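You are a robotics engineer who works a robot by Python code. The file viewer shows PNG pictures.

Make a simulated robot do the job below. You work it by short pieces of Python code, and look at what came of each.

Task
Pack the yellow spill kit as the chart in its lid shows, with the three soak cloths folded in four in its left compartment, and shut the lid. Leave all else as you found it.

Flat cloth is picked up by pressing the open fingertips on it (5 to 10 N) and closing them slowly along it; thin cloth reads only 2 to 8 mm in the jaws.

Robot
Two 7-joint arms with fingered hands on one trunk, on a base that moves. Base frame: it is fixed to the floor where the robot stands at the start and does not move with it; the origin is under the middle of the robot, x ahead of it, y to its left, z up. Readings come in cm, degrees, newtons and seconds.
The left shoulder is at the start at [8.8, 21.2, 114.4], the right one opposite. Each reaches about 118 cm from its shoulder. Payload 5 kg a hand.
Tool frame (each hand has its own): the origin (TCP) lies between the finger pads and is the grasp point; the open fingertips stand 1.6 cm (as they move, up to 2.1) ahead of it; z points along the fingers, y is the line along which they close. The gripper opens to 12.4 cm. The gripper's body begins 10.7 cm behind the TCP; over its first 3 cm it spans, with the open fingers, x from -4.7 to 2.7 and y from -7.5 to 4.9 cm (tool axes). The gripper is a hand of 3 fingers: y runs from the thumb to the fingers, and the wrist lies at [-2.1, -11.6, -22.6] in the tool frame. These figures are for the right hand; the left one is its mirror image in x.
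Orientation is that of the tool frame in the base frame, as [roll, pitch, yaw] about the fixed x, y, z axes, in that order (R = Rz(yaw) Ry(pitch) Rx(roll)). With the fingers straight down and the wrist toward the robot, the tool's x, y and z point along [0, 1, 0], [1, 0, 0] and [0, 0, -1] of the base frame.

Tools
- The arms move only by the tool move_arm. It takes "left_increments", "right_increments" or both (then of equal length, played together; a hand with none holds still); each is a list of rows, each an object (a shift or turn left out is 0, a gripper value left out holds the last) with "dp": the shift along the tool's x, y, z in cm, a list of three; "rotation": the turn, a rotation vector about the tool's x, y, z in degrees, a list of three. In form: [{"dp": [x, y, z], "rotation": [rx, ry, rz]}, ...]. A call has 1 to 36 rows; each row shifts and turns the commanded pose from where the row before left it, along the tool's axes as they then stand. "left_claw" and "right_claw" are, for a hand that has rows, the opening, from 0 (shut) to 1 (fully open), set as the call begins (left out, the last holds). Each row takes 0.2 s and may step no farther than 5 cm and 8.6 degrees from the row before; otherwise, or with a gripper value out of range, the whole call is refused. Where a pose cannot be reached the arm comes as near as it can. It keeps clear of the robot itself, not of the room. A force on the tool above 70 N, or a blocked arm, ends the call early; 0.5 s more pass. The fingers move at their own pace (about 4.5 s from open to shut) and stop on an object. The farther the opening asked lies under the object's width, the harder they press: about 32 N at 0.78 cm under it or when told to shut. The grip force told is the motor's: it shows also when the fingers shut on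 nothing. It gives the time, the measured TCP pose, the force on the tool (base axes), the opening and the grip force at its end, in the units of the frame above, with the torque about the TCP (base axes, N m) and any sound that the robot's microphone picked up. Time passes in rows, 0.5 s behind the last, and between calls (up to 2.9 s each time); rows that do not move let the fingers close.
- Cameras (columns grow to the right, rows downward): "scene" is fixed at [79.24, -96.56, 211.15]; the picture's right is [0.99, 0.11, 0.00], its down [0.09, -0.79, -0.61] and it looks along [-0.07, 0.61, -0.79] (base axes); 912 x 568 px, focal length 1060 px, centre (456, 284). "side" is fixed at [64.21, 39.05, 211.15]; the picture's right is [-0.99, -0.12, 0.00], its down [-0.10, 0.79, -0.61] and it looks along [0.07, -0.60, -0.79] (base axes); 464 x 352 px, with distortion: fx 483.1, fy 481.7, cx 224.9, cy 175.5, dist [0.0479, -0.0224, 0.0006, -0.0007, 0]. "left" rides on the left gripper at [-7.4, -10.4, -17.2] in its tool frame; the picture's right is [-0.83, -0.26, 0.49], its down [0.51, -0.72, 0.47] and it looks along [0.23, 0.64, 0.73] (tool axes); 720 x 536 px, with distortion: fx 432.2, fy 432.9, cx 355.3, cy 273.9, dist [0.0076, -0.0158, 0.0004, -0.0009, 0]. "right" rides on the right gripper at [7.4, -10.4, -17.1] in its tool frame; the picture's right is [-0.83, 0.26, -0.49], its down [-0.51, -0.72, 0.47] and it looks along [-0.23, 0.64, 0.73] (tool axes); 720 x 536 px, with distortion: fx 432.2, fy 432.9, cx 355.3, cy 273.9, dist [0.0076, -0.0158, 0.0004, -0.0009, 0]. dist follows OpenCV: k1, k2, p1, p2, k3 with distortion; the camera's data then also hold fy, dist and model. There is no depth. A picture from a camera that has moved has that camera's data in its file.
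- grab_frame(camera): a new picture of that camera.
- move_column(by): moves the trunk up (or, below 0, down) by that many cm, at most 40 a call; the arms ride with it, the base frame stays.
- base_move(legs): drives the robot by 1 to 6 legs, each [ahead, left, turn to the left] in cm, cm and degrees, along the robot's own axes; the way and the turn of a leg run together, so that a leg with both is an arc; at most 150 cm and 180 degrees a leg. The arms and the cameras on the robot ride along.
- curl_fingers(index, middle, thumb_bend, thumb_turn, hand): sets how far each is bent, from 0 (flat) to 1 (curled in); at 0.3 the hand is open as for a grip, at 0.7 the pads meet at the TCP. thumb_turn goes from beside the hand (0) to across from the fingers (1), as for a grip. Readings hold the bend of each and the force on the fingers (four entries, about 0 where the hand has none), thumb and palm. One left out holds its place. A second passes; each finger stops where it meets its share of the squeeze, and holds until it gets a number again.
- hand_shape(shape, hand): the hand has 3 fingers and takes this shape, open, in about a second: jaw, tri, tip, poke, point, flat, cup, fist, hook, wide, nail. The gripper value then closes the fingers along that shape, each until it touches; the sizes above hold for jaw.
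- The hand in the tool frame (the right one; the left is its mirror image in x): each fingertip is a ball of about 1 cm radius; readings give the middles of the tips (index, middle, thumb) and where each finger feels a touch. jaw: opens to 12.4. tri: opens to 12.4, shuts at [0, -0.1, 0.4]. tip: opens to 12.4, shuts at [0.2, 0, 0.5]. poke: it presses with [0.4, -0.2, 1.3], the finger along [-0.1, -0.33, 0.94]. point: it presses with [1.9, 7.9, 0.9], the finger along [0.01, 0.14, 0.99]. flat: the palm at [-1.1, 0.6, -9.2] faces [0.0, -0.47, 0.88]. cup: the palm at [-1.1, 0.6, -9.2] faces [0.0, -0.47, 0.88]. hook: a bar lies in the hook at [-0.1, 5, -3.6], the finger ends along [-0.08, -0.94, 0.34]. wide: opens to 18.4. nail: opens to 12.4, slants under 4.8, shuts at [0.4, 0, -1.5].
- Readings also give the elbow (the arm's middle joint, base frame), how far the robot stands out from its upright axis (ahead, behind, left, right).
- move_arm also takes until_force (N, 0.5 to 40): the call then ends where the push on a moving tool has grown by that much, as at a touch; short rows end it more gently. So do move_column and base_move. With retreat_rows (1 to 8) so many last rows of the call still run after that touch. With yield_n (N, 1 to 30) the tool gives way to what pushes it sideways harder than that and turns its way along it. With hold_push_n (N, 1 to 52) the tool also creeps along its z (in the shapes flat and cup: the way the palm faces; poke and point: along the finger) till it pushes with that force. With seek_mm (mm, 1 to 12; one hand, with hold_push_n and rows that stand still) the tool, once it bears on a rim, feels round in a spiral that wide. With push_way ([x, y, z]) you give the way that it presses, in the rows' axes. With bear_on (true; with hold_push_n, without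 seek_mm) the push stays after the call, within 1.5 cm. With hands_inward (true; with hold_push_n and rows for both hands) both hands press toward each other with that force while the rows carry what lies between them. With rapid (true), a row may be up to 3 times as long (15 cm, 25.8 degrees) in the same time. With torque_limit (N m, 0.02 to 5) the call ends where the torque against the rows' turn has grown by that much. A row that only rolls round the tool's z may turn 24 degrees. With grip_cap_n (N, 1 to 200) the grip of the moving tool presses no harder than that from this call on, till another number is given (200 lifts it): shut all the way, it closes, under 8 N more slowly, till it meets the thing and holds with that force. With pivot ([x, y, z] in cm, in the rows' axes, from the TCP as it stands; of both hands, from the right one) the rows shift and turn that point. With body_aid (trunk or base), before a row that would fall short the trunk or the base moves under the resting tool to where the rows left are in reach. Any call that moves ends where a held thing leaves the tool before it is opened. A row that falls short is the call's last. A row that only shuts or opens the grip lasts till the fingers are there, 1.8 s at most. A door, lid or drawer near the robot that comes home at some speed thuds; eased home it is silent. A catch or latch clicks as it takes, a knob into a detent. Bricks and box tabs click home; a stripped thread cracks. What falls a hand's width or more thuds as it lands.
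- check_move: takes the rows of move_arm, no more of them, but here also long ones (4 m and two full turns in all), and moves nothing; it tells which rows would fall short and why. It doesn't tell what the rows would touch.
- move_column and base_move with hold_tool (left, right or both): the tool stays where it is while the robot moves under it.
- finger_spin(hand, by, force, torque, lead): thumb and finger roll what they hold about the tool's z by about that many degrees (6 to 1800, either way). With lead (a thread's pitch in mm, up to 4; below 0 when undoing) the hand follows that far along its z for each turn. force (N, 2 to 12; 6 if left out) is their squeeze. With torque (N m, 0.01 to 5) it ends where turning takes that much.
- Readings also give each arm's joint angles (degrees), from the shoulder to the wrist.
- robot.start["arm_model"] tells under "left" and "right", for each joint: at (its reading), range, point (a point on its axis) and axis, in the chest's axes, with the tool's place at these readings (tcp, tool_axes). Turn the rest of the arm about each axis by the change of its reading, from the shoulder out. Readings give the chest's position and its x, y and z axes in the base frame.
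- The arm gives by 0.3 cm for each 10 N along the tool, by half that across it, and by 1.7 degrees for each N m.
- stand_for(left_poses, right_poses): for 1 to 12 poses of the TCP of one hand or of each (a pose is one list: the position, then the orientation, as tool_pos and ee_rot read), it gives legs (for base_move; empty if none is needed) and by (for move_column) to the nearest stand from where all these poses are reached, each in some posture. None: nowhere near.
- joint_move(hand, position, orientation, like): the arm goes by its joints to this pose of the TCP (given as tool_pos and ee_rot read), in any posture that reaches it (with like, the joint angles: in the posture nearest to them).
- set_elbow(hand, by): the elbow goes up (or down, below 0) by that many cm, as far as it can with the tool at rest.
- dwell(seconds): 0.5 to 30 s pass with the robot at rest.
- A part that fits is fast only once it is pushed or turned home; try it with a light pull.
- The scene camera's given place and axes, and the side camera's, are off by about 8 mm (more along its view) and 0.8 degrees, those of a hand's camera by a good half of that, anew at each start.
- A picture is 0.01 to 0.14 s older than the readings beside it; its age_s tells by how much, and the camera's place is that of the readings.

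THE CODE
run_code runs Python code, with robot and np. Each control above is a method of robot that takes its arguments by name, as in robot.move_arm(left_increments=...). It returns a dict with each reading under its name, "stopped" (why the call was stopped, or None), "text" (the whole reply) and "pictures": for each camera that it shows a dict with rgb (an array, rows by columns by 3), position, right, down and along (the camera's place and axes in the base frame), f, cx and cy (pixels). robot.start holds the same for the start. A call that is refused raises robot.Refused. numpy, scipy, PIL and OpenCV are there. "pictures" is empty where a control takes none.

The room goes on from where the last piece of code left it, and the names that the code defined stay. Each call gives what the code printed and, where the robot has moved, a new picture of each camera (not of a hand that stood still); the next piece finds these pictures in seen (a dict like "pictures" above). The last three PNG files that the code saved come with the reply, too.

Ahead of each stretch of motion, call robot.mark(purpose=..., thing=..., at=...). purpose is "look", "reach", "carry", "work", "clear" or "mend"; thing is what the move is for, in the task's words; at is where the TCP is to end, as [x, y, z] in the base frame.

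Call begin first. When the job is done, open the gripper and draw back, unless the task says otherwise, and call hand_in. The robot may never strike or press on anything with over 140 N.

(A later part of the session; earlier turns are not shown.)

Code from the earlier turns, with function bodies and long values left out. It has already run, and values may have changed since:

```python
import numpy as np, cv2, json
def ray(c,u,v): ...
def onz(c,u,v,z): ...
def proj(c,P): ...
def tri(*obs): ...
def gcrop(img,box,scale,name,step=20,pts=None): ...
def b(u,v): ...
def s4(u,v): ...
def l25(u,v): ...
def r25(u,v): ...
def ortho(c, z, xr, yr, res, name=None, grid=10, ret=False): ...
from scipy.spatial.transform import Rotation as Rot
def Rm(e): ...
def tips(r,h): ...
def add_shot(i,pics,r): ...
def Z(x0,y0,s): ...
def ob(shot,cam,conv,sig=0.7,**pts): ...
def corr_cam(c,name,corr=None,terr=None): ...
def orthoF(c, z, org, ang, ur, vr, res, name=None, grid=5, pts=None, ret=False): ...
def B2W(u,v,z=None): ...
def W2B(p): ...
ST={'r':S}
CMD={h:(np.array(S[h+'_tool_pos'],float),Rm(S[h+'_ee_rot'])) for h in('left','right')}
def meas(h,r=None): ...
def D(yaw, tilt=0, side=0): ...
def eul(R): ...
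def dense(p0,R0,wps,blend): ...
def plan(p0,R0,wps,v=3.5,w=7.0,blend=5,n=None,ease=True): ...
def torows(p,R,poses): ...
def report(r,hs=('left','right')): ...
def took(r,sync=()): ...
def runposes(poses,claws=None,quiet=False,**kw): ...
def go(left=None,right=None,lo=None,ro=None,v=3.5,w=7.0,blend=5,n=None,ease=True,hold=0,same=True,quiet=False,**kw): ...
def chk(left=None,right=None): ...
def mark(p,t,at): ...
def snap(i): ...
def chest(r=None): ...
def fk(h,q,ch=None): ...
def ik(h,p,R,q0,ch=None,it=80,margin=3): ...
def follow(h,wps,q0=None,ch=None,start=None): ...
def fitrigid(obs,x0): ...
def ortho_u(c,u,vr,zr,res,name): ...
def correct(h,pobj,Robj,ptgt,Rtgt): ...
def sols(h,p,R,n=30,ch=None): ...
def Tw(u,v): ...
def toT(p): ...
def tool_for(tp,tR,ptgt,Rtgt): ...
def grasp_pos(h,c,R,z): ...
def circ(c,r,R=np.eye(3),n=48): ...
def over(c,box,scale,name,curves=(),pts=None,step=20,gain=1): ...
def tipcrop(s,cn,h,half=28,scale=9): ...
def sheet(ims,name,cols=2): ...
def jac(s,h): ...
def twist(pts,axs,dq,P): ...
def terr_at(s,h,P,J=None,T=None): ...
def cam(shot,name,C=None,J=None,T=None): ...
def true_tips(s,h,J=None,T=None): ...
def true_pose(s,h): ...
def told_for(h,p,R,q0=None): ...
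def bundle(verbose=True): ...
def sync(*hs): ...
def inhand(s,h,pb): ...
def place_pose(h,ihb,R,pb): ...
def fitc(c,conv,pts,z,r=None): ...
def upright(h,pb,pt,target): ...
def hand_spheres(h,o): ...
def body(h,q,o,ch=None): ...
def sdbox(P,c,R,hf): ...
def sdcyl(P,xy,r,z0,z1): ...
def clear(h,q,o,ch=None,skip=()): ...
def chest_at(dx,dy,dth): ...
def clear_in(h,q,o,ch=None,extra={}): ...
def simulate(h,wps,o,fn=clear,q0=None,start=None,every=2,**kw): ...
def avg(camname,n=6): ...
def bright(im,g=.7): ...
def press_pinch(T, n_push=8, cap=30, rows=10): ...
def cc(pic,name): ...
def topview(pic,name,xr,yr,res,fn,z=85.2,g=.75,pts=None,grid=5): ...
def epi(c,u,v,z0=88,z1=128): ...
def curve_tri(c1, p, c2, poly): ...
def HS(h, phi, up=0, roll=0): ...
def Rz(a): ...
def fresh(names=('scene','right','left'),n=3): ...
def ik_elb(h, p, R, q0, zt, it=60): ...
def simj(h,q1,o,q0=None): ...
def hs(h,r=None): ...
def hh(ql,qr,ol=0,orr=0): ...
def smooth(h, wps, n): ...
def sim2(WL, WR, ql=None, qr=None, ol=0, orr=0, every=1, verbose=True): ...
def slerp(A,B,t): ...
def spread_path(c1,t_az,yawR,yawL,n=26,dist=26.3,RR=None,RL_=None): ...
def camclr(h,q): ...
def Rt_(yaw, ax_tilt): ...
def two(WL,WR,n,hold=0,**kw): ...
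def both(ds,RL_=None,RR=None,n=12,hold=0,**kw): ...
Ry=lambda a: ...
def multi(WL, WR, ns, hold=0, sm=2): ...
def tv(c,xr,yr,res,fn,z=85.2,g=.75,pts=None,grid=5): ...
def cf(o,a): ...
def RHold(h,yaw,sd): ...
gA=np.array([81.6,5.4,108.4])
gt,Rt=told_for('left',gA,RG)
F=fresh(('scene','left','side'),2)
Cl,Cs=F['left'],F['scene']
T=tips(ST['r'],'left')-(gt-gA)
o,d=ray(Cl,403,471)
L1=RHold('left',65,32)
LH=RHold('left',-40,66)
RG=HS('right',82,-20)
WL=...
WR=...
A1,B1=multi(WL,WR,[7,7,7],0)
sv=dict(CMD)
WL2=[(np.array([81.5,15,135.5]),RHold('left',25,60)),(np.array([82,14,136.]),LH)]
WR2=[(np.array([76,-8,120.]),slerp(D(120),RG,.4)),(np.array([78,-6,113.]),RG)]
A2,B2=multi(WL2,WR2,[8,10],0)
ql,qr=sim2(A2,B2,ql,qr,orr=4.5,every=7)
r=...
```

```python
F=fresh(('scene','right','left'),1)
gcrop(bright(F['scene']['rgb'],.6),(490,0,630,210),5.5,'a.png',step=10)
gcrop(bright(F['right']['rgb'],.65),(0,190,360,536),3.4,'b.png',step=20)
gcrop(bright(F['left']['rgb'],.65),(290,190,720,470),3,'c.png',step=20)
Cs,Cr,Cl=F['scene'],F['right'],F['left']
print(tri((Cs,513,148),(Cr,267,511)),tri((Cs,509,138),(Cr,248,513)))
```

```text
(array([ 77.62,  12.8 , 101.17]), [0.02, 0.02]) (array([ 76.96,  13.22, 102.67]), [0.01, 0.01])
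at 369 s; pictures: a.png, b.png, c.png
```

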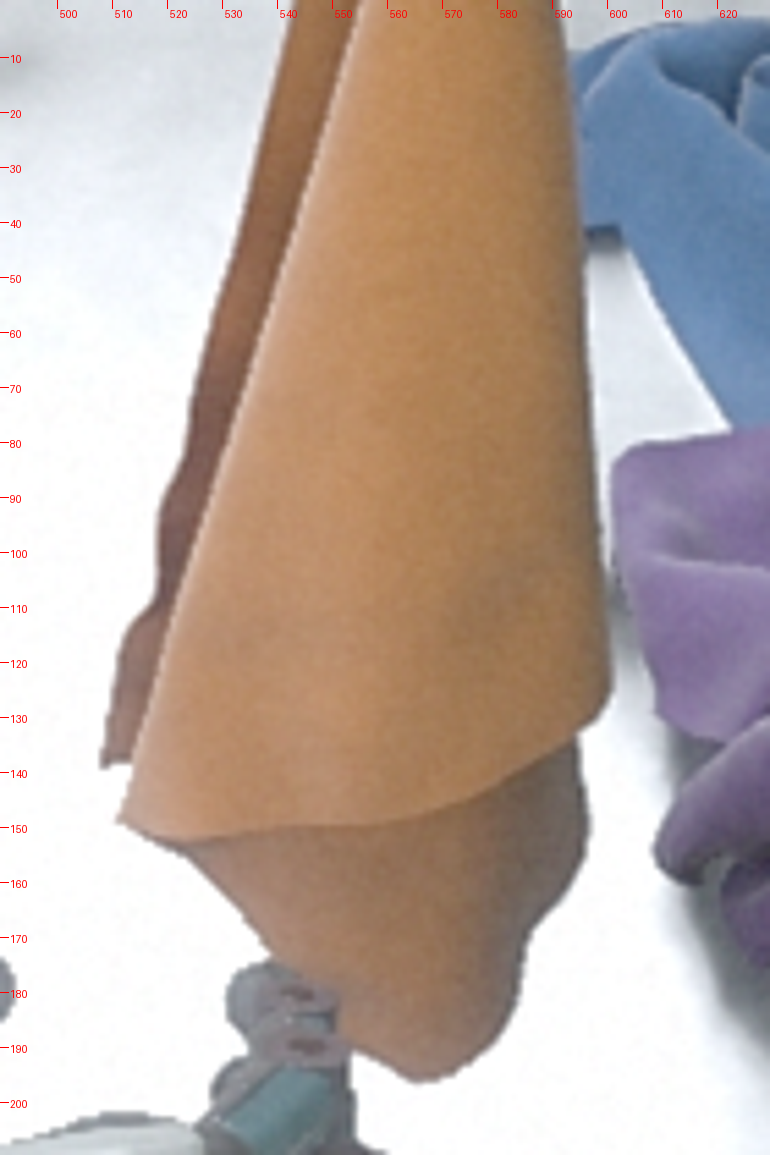

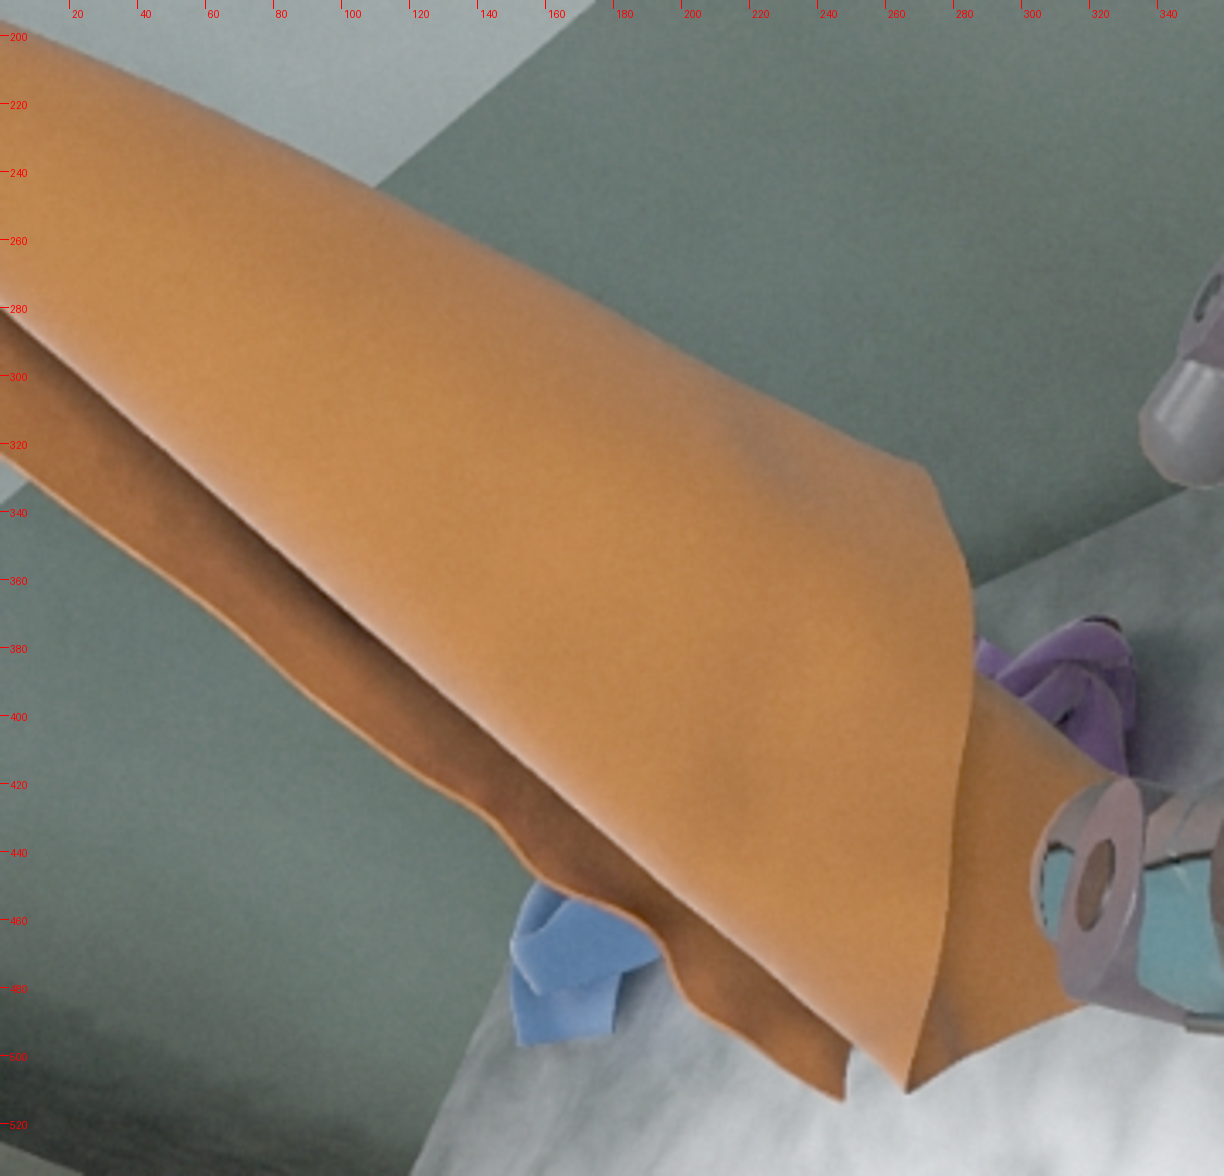

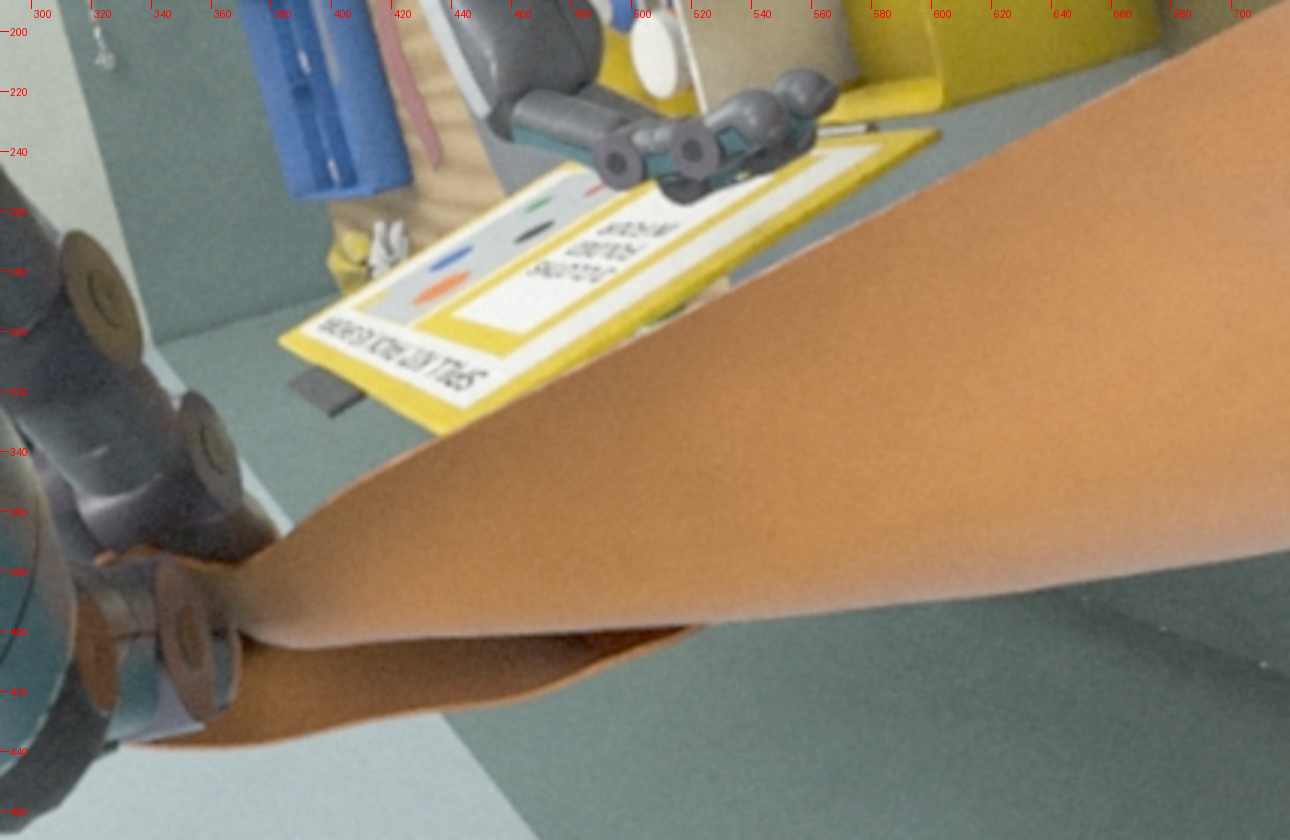

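```python
eS=[(508.5,139),(510,125),(512,115),(518,109),(519,92),(524,80),(528,55),(536,25),(543,0)]
for p in [(225,500),(203,485),(192,464),(160,448),(143,431),(100,402),(50,360),(0,323)]: print('Cedge',curve_tri(Cr,p,Cs,eS))
pS=[(511,149),(517,128),(524,98),(535,66),(545,35),(556,0)]
for p in [(250,497),(200,455),(140,402),(60,332)]: print('apex',curve_tri(Cr,p,Cs,pS))
print('B',tri((Cs,601,125),(Cr,272,327)))
bS=[(513,149),(523,152),(540,150),(560,149),(575,144),(590,135),(599,129)]
for p in [(273,480),(279,440),(284,400),(285,360)]: print('Bflap',curve_tri(Cr,p,Cs,bS))
print('Cbot',tri((Cs,513,138),(Cr,249,498)))
for p in [(719,192),(600,252),(500,303)]: print('Cedge L',curve_tri(Cl,p,Cr,[(192,464),(143,431),(100,402),(50,360),(0,323),(-60,275)]))
for p in [(719,373),(620,388)]:
    o,d=ray(Cl,*p);print([(o+d*t).round(1).tolist() for t in(20,24,28,32)])
print(Cl['position'])
```

```text
Cedge (array([ 77.  ,  13.18, 105.15]), 0.02)
Cedge (array([ 77.42,  13.79, 107.04]), 0.0)
Cedge (array([ 77.97,  12.83, 109.12]), 0.01)
Cedge (array([ 77.98,  13.14, 111.77]), 0.01)
Cedge (array([ 78.45,  13.26, 113.43]), 0.0)
Cedge (array([ 78.75,  13.39, 116.95]), 0.0)
Cedge (array([ 79.2 ,  12.77, 121.08]), 0.01)
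Cedge (array([ 79.79,  13.34, 124.49]), 0.0)
apex (array([ 77.69,  12.19, 103.68]), 0.01)
apex (array([ 78.39,  11.8 , 109.35]), 0.03)
apex (array([ 79.34,  11.64, 115.2 ]), 0.02)
apex (array([ 80.68,  12.14, 121.76]), 0.01)
B (array([ 89.56,   9.65, 109.37]), [0.36, 0.36])
Bflap (array([ 78.34,   9.15, 104.39]), 0.0)
Bflap (array([ 79.71,   6.43, 107.04]), 0.0)
Bflap (array([ 86.43,  12.32, 103.28]), 0.0)
Bflap (array([ 82.79,   3.06, 111.11]), 0.0)
Cbot (array([ 77.55,  12.12, 103.82]), [0.0, 0.0])
Cedge L (array([ 78.48,  13.21, 114.  ]), 0.01)
Cedge L (array([ 79.64,  13.71, 121.67]), 0.02)
Cedge L (array([ 80.54,  14.13, 127.51]), 0.01)
[[83.0, 20.9, 123.1], [84.8, 18.4, 120.6], [86.6, 15.9, 118.1], [88.4, 13.4, 115.5]]
[[83.5, 19.1, 125.7], [85.4, 16.3, 123.6], [87.3, 13.4, 121.6], [89.2, 10.5, 119.5]]
[ 74.02  33.51 135.85]
at 369 s; pictures: none, as the robot has not moved
```

```python
LH2=RHold('left',12,46)
W=[(np.array([82,15,139.5]),LH2)]
q=follow('left',W);print(camclr('left',q))
mark('work','orange soak cloth',[82,15,139.5])
A=smooth('left',W,14);r=runposes({'left':A+[A[-1]]*4});hs('left')
F=fresh(('scene','right','left'),1)
gcrop(bright(F['scene']['rgb'],.6),(490,0,630,210),5.5,'a.png',step=10)
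gcrop(bright(F['right']['rgb'],.65),(0,190,360,536),3.4,'b.png',step=20)
```

```text
[ 82.  15. 140.] err 0.0 0.0 q [133.  58. -70. 117.  87. -67. -28.] elb [ 47.  58. 136.] wr [ 65.  23. 157.]
3.6
left pos [ 81.95  15.01 139.36] rot [-179.7  -45.9   11.7] F [ 0.1  0.2 -0.8] T [-0.04 -0.04 -0.06] open 0.0 grip 30.3 elb [ 47.  58. 136.] q [132.  58. -69. 117.  87. -67. -28.]
  | left joints allow a turn about the tool's z of: [170.0, -170.0]
left open 0.0 grip 30.3 tips [[-0.91, 0.0, 0.38], [1.6, 0.43, 0.43], [0.41, -1.17, 0.22]] d 1.77 2.01 [0.1, 0.1, 0.0, 0.0, 0.0, 0.0]
at 374 s; pictures: scene, left, side, a.png, b.png
```

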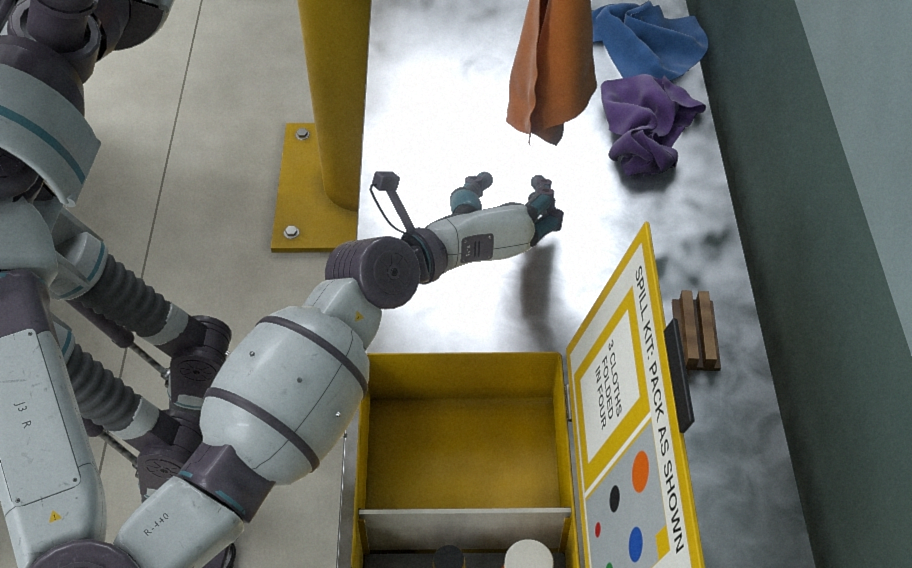

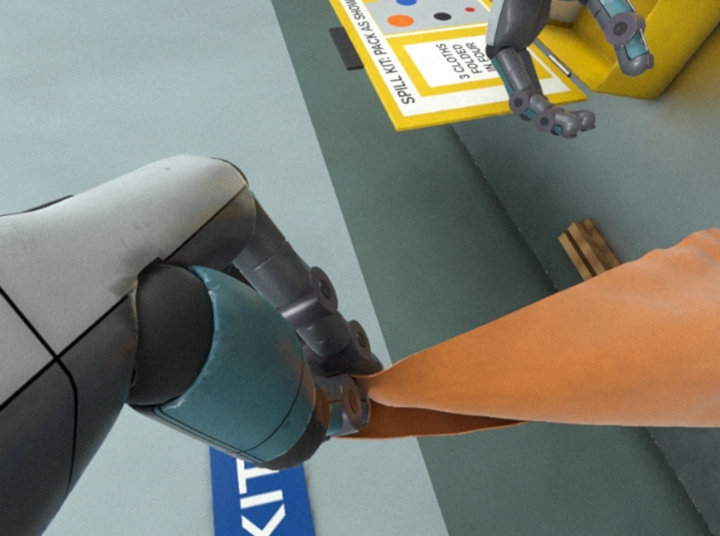

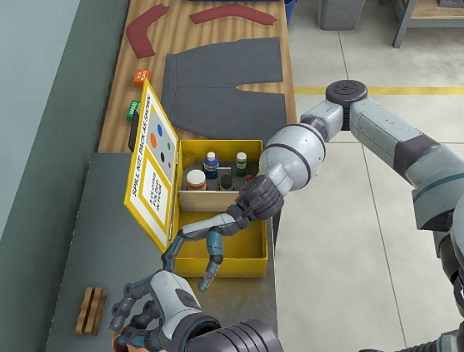

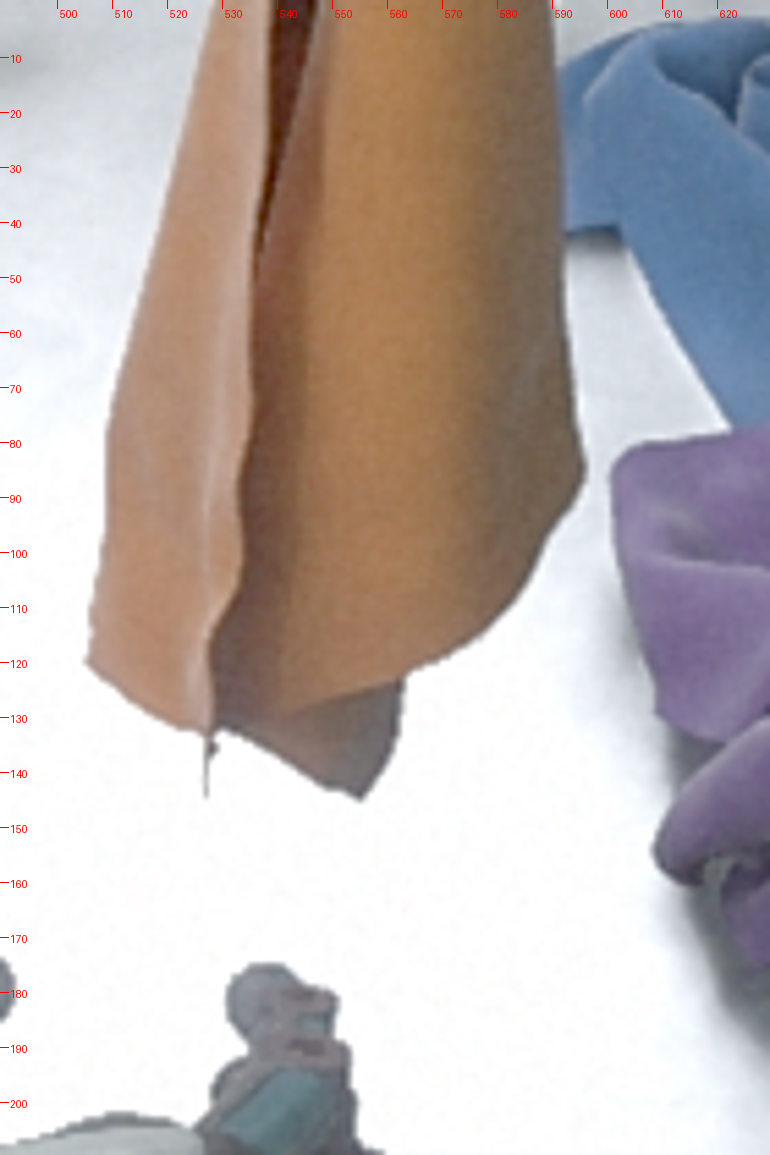

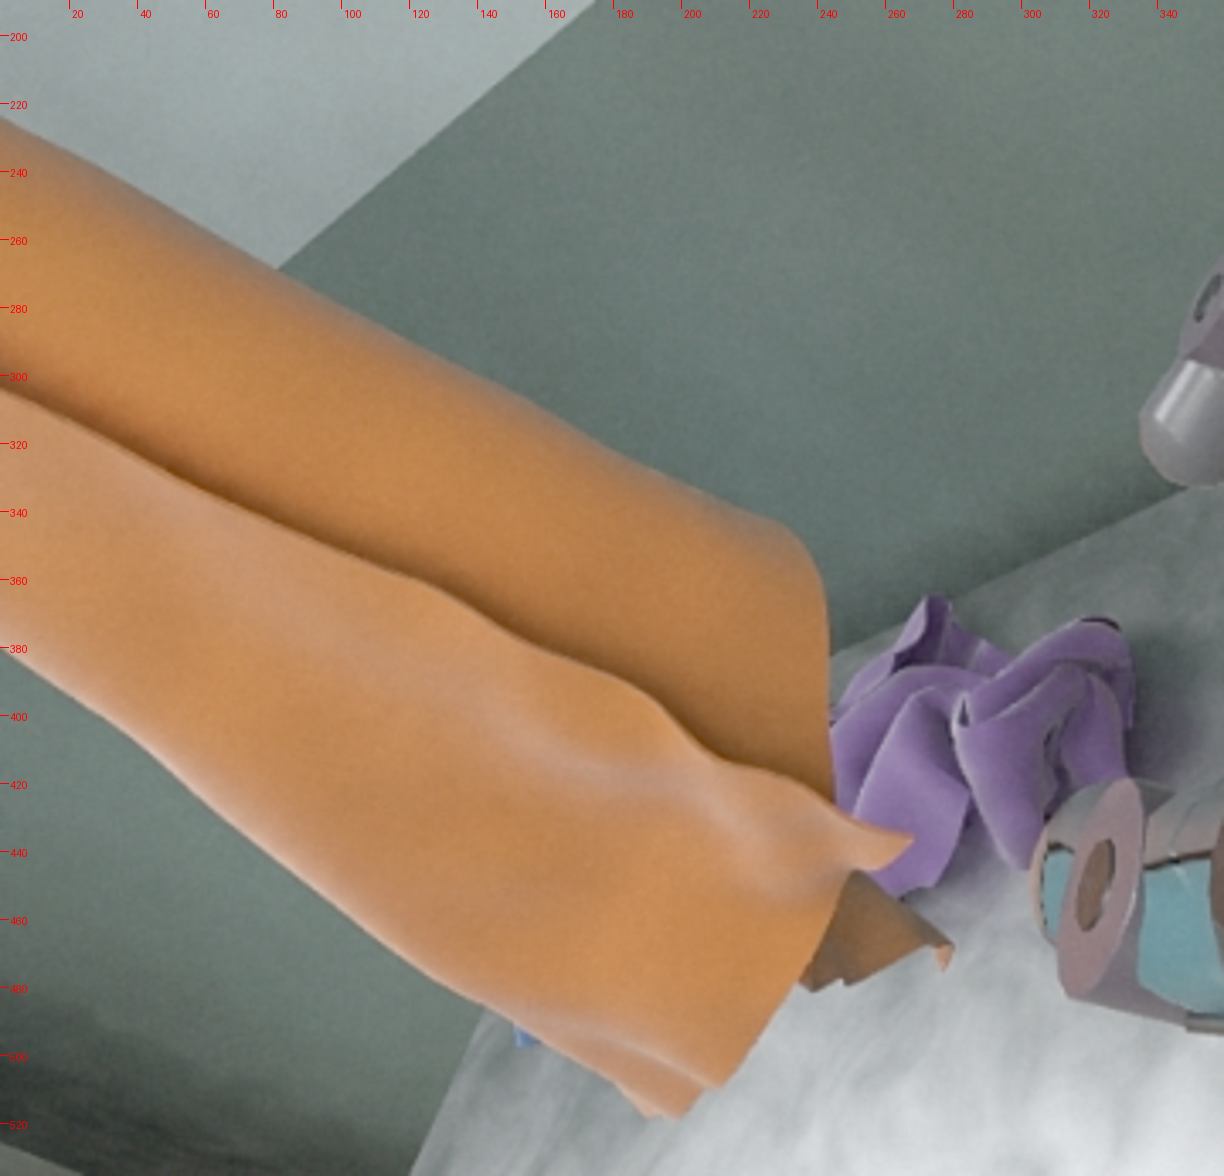

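```python
Cs,Cr,Cl=F['scene'],F['right'],F['left']
print('C',tri((Cs,527,144),(Cr,269,437)))
eS=[(527,144),(528.5,130),(528,117),(533,106),(533,88),(535.5,72),(536,45),(538.5,20),(538.5,0)]
for p in [(246,427),(225,417),(207,410),(190,394),(160,381),(125,361),(60,333)]: print('Cedge',curve_tri(Cr,p,Cs,eS))
bS=[(527,144),(527,133),(516,129),(505,120)]
for p in [(260,445),(250,446),(243,462),(230,482),(212,509)]: print('Cbot',curve_tri(Cr,p,Cs,bS))
pS=[(530,131),(540,128.5),(562,123),(577,114),(586,104),(596,86)]
for p in [(245,420),(243,395),(242,365)]: print('pleat',curve_tri(Cr,p,Cs,pS))
print(tri((Cs,555,145),(Cr,278,474)))
```

```text
C (array([ 79.65,   6.92, 107.76]), [0.17, 0.17])
Cedge (array([ 79.62,   7.21, 109.44]), 0.02)
Cedge (array([ 79.56,   7.54, 111.09]), 0.0)
Cedge (array([ 79.53,   7.99, 112.29]), 0.0)
Cedge (array([ 79.99,   8.32, 113.72]), 0.01)
Cedge (array([ 79.86,   8.82, 115.76]), 0.02)
Cedge (array([ 79.92,   9.16, 118.19]), 0.01)
Cedge (array([ 79.78,  10.26, 121.94]), 0.01)
Cbot (array([ 79.57,   8.17, 107.18]), 0.01)
Cbot (array([ 79.52,   8.99, 107.42]), 0.01)
Cbot (array([ 79.17,  11.02, 106.17]), 0.01)
Cbot (array([ 77.74,  11.66, 106.23]), 0.0)
Cbot (array([ 76.31,  13.87, 105.46]), 0.0)
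pleat (array([ 82.93,  12.66, 106.26]), 0.0)
pleat (array([ 82.98,   9.79, 109.06]), 0.0)
pleat (array([ 83.92,   8.11, 111.12]), 0.0)
(array([83.89, 19.85, 95.42]), [0.05, 0.05])
at 374 s; pictures: none, as the robot has not moved
```

```python
RG=HS('right',86,-20);g=np.array([79.5,9.9,110.7]);gt,Rt=told_for('right',g,RG)
W=[(gt-[.3,8,-.4],Rt),(gt,Rt)];simulate('right',W,3.5)
mark('reach','orange soak cloth corner',g.tolist())
r=go(right=W,v=2.0,ro=3.4,quiet=True)
r=go(right=[],n=8,ro=0,grip_cap_n=30);hs('right');hs('left')
```

```text
{'ik': (np.float64(-0.0), [78.0, -5.0, 113.0])} q [ 80.  41. -65. 125.  26. -42. 121.] elb [ 53. -52. 106.]
right pos [ 79.63   9.67 110.57] rot [-179.7  -69.8   85.2] F [-2.6 -0.9  0. ] T [ 0.04 -0.1  -0.3 ] open 0.0 grip 29.9 elb [ 53. -52. 106.] q [ 80.  41. -64. 125.  26. -42. 122.]
  | right joints allow a turn about the tool's z of: [100.0, -360.0]
right open 0.0 grip 29.9 tips [[0.87, 0.49, 0.54], [-1.69, 0.18, 0.46], [0.02, -1.25, 0.44]] d 1.94 2.23 [0.0, 0.1, 0.1, 0.0, 0.0, 0.0]
left open 0.0 grip 30.1 tips [[-0.91, 0.0, 0.38], [1.6, 0.43, 0.43], [0.41, -1.17, 0.22]] d 1.77 2.01 [0.0, 0.1, 0.1, 0.0, 0.0, 0.0]
at 380 s; pictures: scene, right, side
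```

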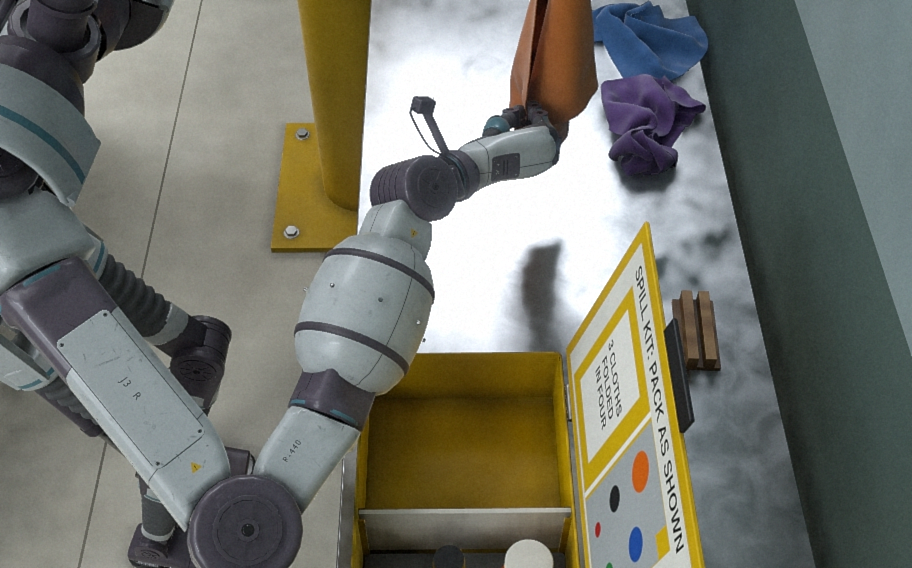

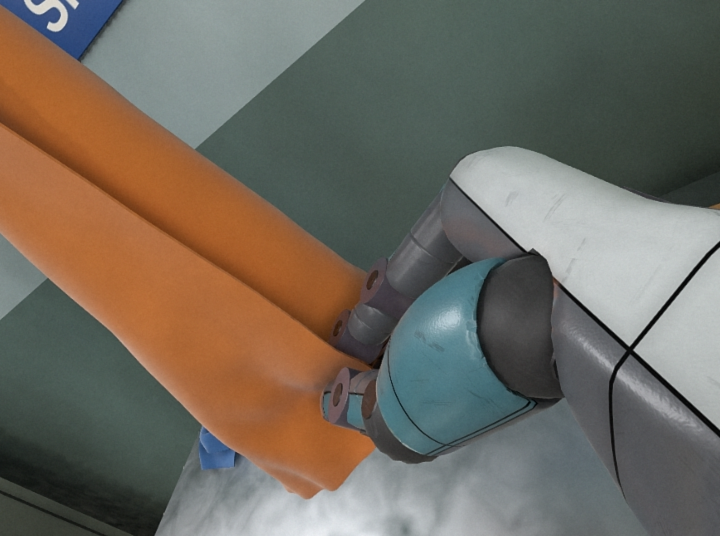

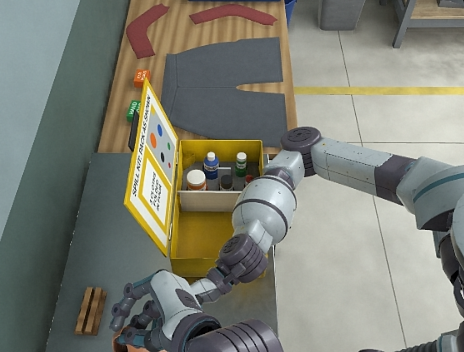

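```python
def Dn(h,yaw=90,tilt=0,out=0):
    # out>0: fingertips turned outward in the cloth's plane
    return D(yaw,tilt,-out if h=='right' else out)
print(Dn('right',90,0,10)[:,2],Dn('left',90,0,10)[:,2])
A,B=spread_path([71,17,120],90,0,0,n=24,dist=29.3,RR=Dn('right',90,8,4),RL_=Dn('left',90,8,6))
ql,qr=sim2(A,B,every=8)
mark('work','orange soak cloth',A[-1][0].round(1).tolist())
r=runposes({'left':A+[A[-1]]*4,'right':B+[B[-1]]*4});hs('left');hs('right')
```

```text
[ 0.   -0.17 -0.98] [ 0.    0.17 -0.98]
0 L [ 82.  15. 139.] [132.  59. -69. 117.  87. -67. -27.] [ 47.  58. 136.] R [ 79.   9. 111.] [ 81.  41. -65. 126.  26. -43. 121.] [ 53. -52. 106.] hh 21.7
8 L [ 79.  22. 136.] [131.  67. -70. 124.  80. -71.  -3.] [ 41.  62. 134.] R [ 77.   5. 111.] [ 94.  44. -71. 131.  38. -61. 110.] [ 55. -54. 115.] hh 21.8
16 L [ 73.  30. 125.] [126.  78. -74. 134.  70. -80.  38.] [ 33.  65. 130.] R [ 73.   2. 117.] [118.  34. -77. 132.  57. -96.  97.] [ 62. -47. 129.] hh 12.2
23 L [ 71.  32. 120.] [123.  81. -76. 137.  67. -83.  54.] [ 31.  66. 129.] R [ 71.   2. 120.] [ 125.   26.  -79.  129.   62. -108.   93.] [ 64. -41. 135.] hh 7.2
{'Rbox': (7.6, 0), 'hh': (7.2, 23), 'ikL': (-0.0, 0), 'ikR': (-0.0, 0)}
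left pos [ 71.    31.73 119.88] rot [172.1  -6.1  90.7] F [ 0.7  0.1 -0.5] T [ 0.01  0.08 -0.07] open 0.0 grip 29.8 elb [ 31.  66. 129.] q [122.  81. -76. 137.  67. -83.  54.]
right pos [ 71.08   2.41 119.96] rot [171.9   4.   89.6] F [-0.5 -0.4 -0.4] T [ 0.04 -0.12  0.02] open 0.0 grip 29.9 elb [ 62. -42. 140.] q [ 132.   27.  -86.  129.   65. -101.   96.]
  | left joints allow a turn about the tool's z of: [230.0, -110.0] | right joints allow a turn about the tool's z of: [100.0, -260.0]
left open 0.0 grip 29.8 tips [[-0.89, -0.1, 0.42], [1.6, 0.43, 0.43], [0.41, -1.01, 0.25]] d 1.6 1.88 [0.0, 0.0, 0.0, 0.0, 0.0, 0.0]
right open 0.0 grip 29.9 tips [[0.87, 0.56, 0.6], [-1.65, 0.09, 0.37], [-0.09, -1.18, 0.36]] d 2.0 2.01 [0.0, 0.1, 0.1, 0.0, 0.0, 0.1]
at 385 s; pictures: scene, right, left, side
```

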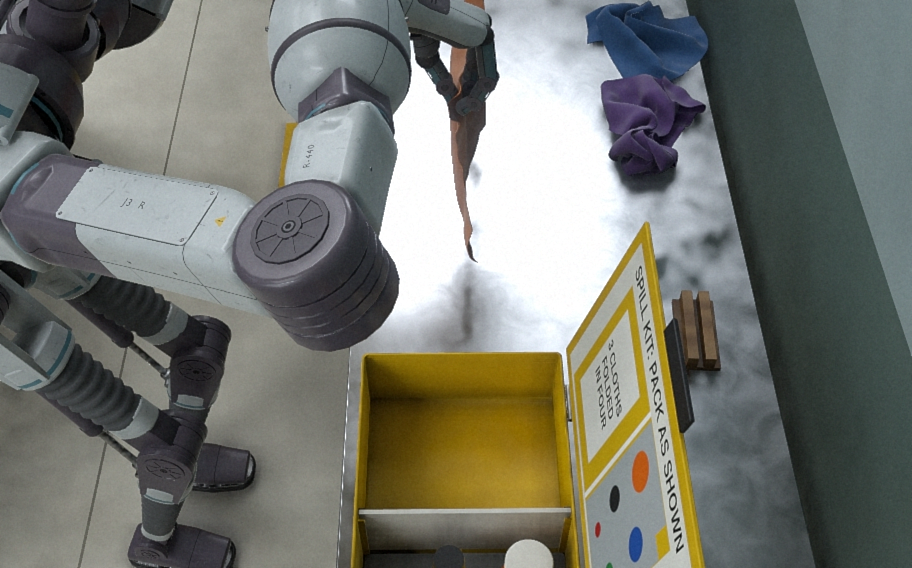

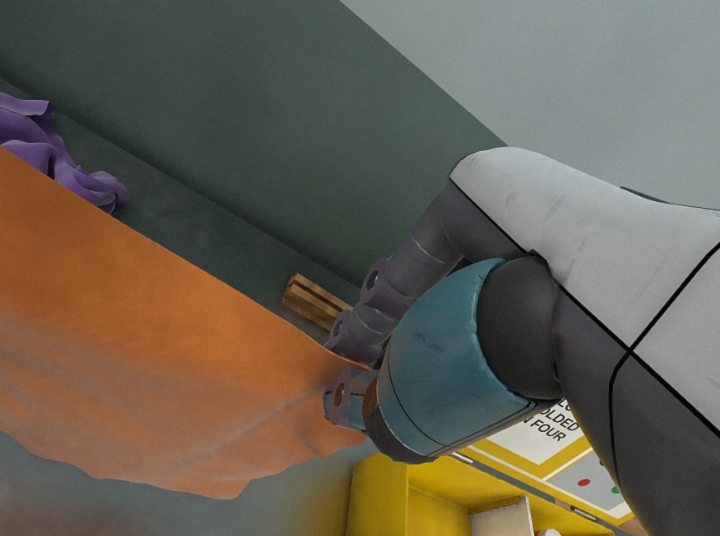

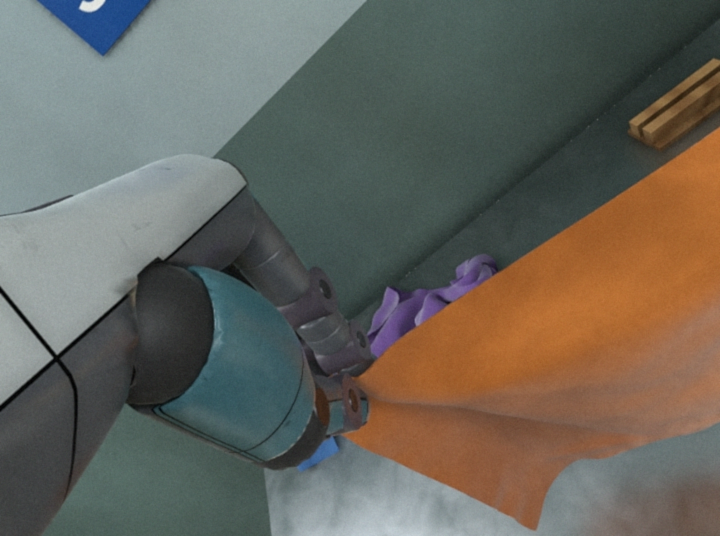

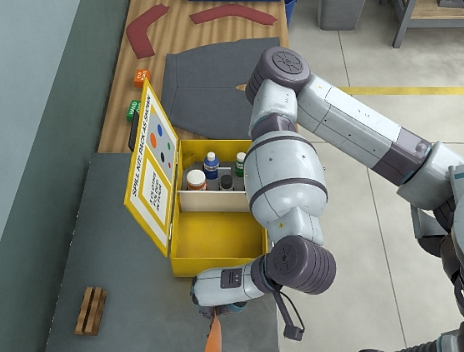

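```python
F=fresh(('scene','right','left'),1);Cs,Cr,Cl=F['scene'],F['right'],F['left']
gcrop(bright(Cs['rgb'],.6),(430,90,510,280),6,'a.png',step=10)
gcrop(bright(Cr['rgb'],.8),(0,380,400,536),3,'b.png',step=20)
gcrop(bright(Cl['rgb'],.8),(320,360,720,536),3,'c.png',step=20)
print('O5',tri((Cs,477,262),(Cr,236,498)),tri((Cs,472,260),(Cr,236,498)))
def onx(c,u,v,x): o,d=ray(c,u,v);return (o+d*(x-o[0])/d[0]).round(1)
print([onx(Cr,u,v,71.3).tolist() for u,v in[(236,498),(160,488),(100,479),(40,457),(0,432)]])
print([onx(Cl,u,v,71.3).tolist() for u,v in[(536,529),(575,461),(640,446),(719,424)]])
print([onx(Cr,u,v,71).tolist() for u,v in[(320,345),(200,270),(0,147)]],[onx(Cl,u,v,71).tolist() for u,v in[(385,352),(500,272),(719,130)]])
```

```text
O5 (array([73.44, -2.66, 93.2 ]), [0.39, 0.39]) (array([72.99, -2.58, 93.65]), [0.09, 0.09])
[[71.3, -1.1, 98.4], [71.3, 3.8, 93.1], [71.3, 8.1, 88.6], [71.3, 13.4, 87.4], [71.3, 17.0, 89.2]]
[[71.3, 36.0, 82.0], [71.3, 27.3, 95.2], [71.3, 22.6, 91.8], [71.3, 16.5, 88.3]]
[[71.0, 5.0, 120.3], [71.0, 11.1, 120.3], [71.0, 19.2, 120.3]] [[71.0, 29.2, 119.6], [71.0, 22.9, 119.9], [71.0, 13.9, 119.9]]
at 389 s; pictures: a.png, b.png, c.png
```

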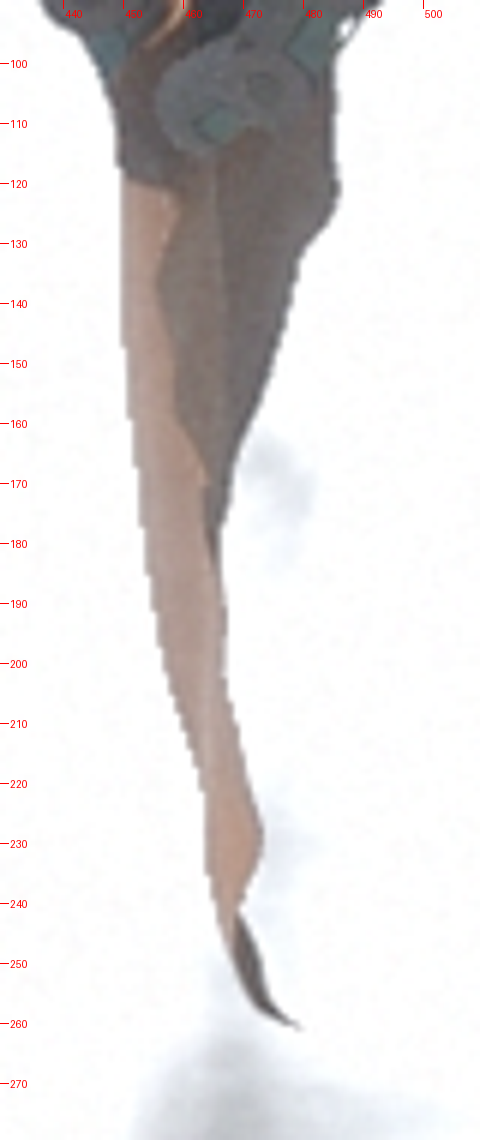

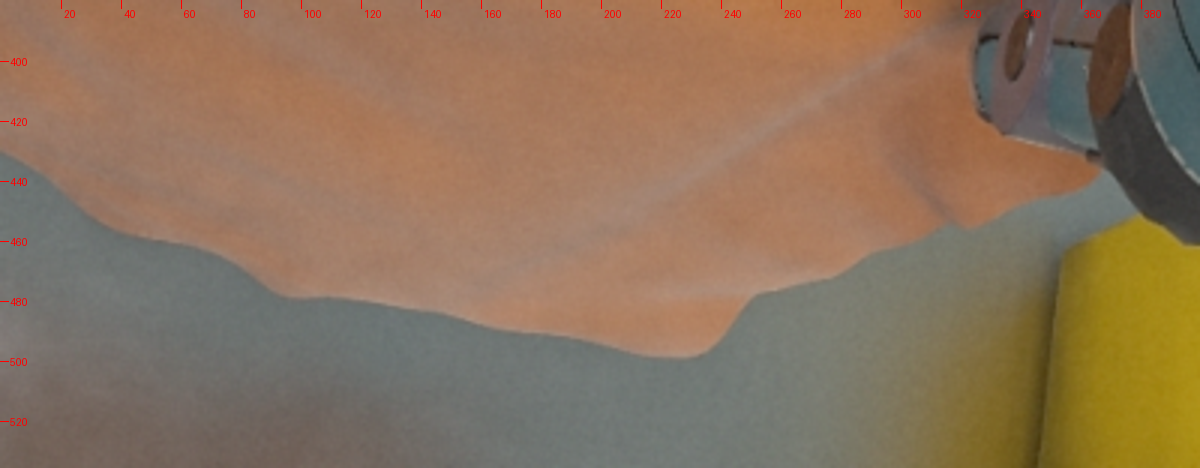

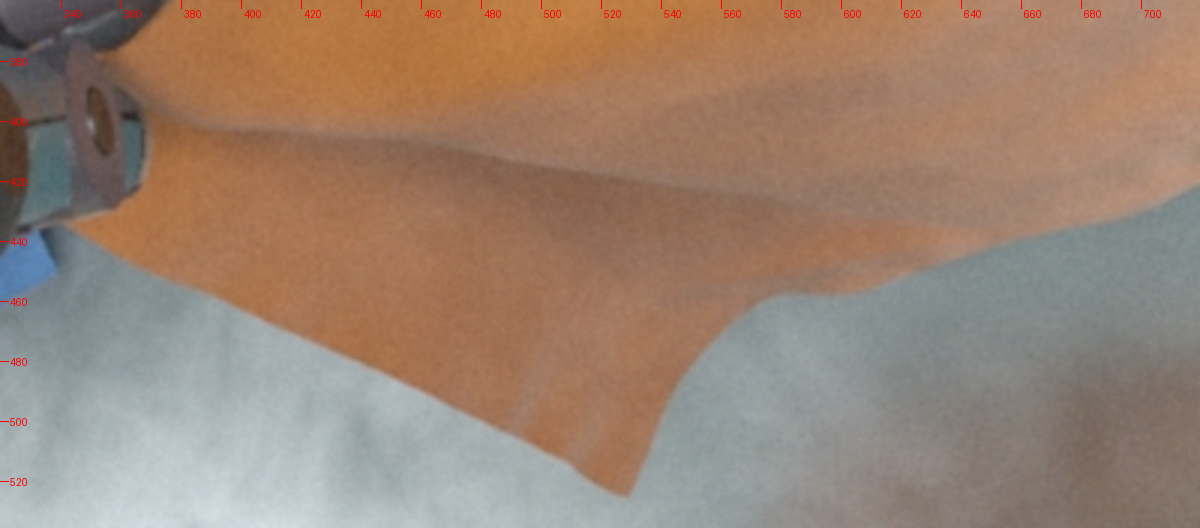

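```python
F2=fresh(('side',),2)
gcrop(bright(F2['side']['rgb'],.7),(180,290,260,352),12,'a.png',step=10,pts=proj(F2['side'],[[71,2.4,120],[71,8,120],[71,14,120]]))
gcrop(bright(Cs['rgb'],.6),(430,0,520,130),8,'b.png',step=10,pts=proj(Cs,[[71,2.4,120],[71,8,120],[71,14,120],[71,20,120]]))
gcrop(bright(Cr['rgb'],.7),(220,260,420,420),6,'c.png',step=20)
```

```text
at 392 s; pictures: a.png, b.png, c.png
```

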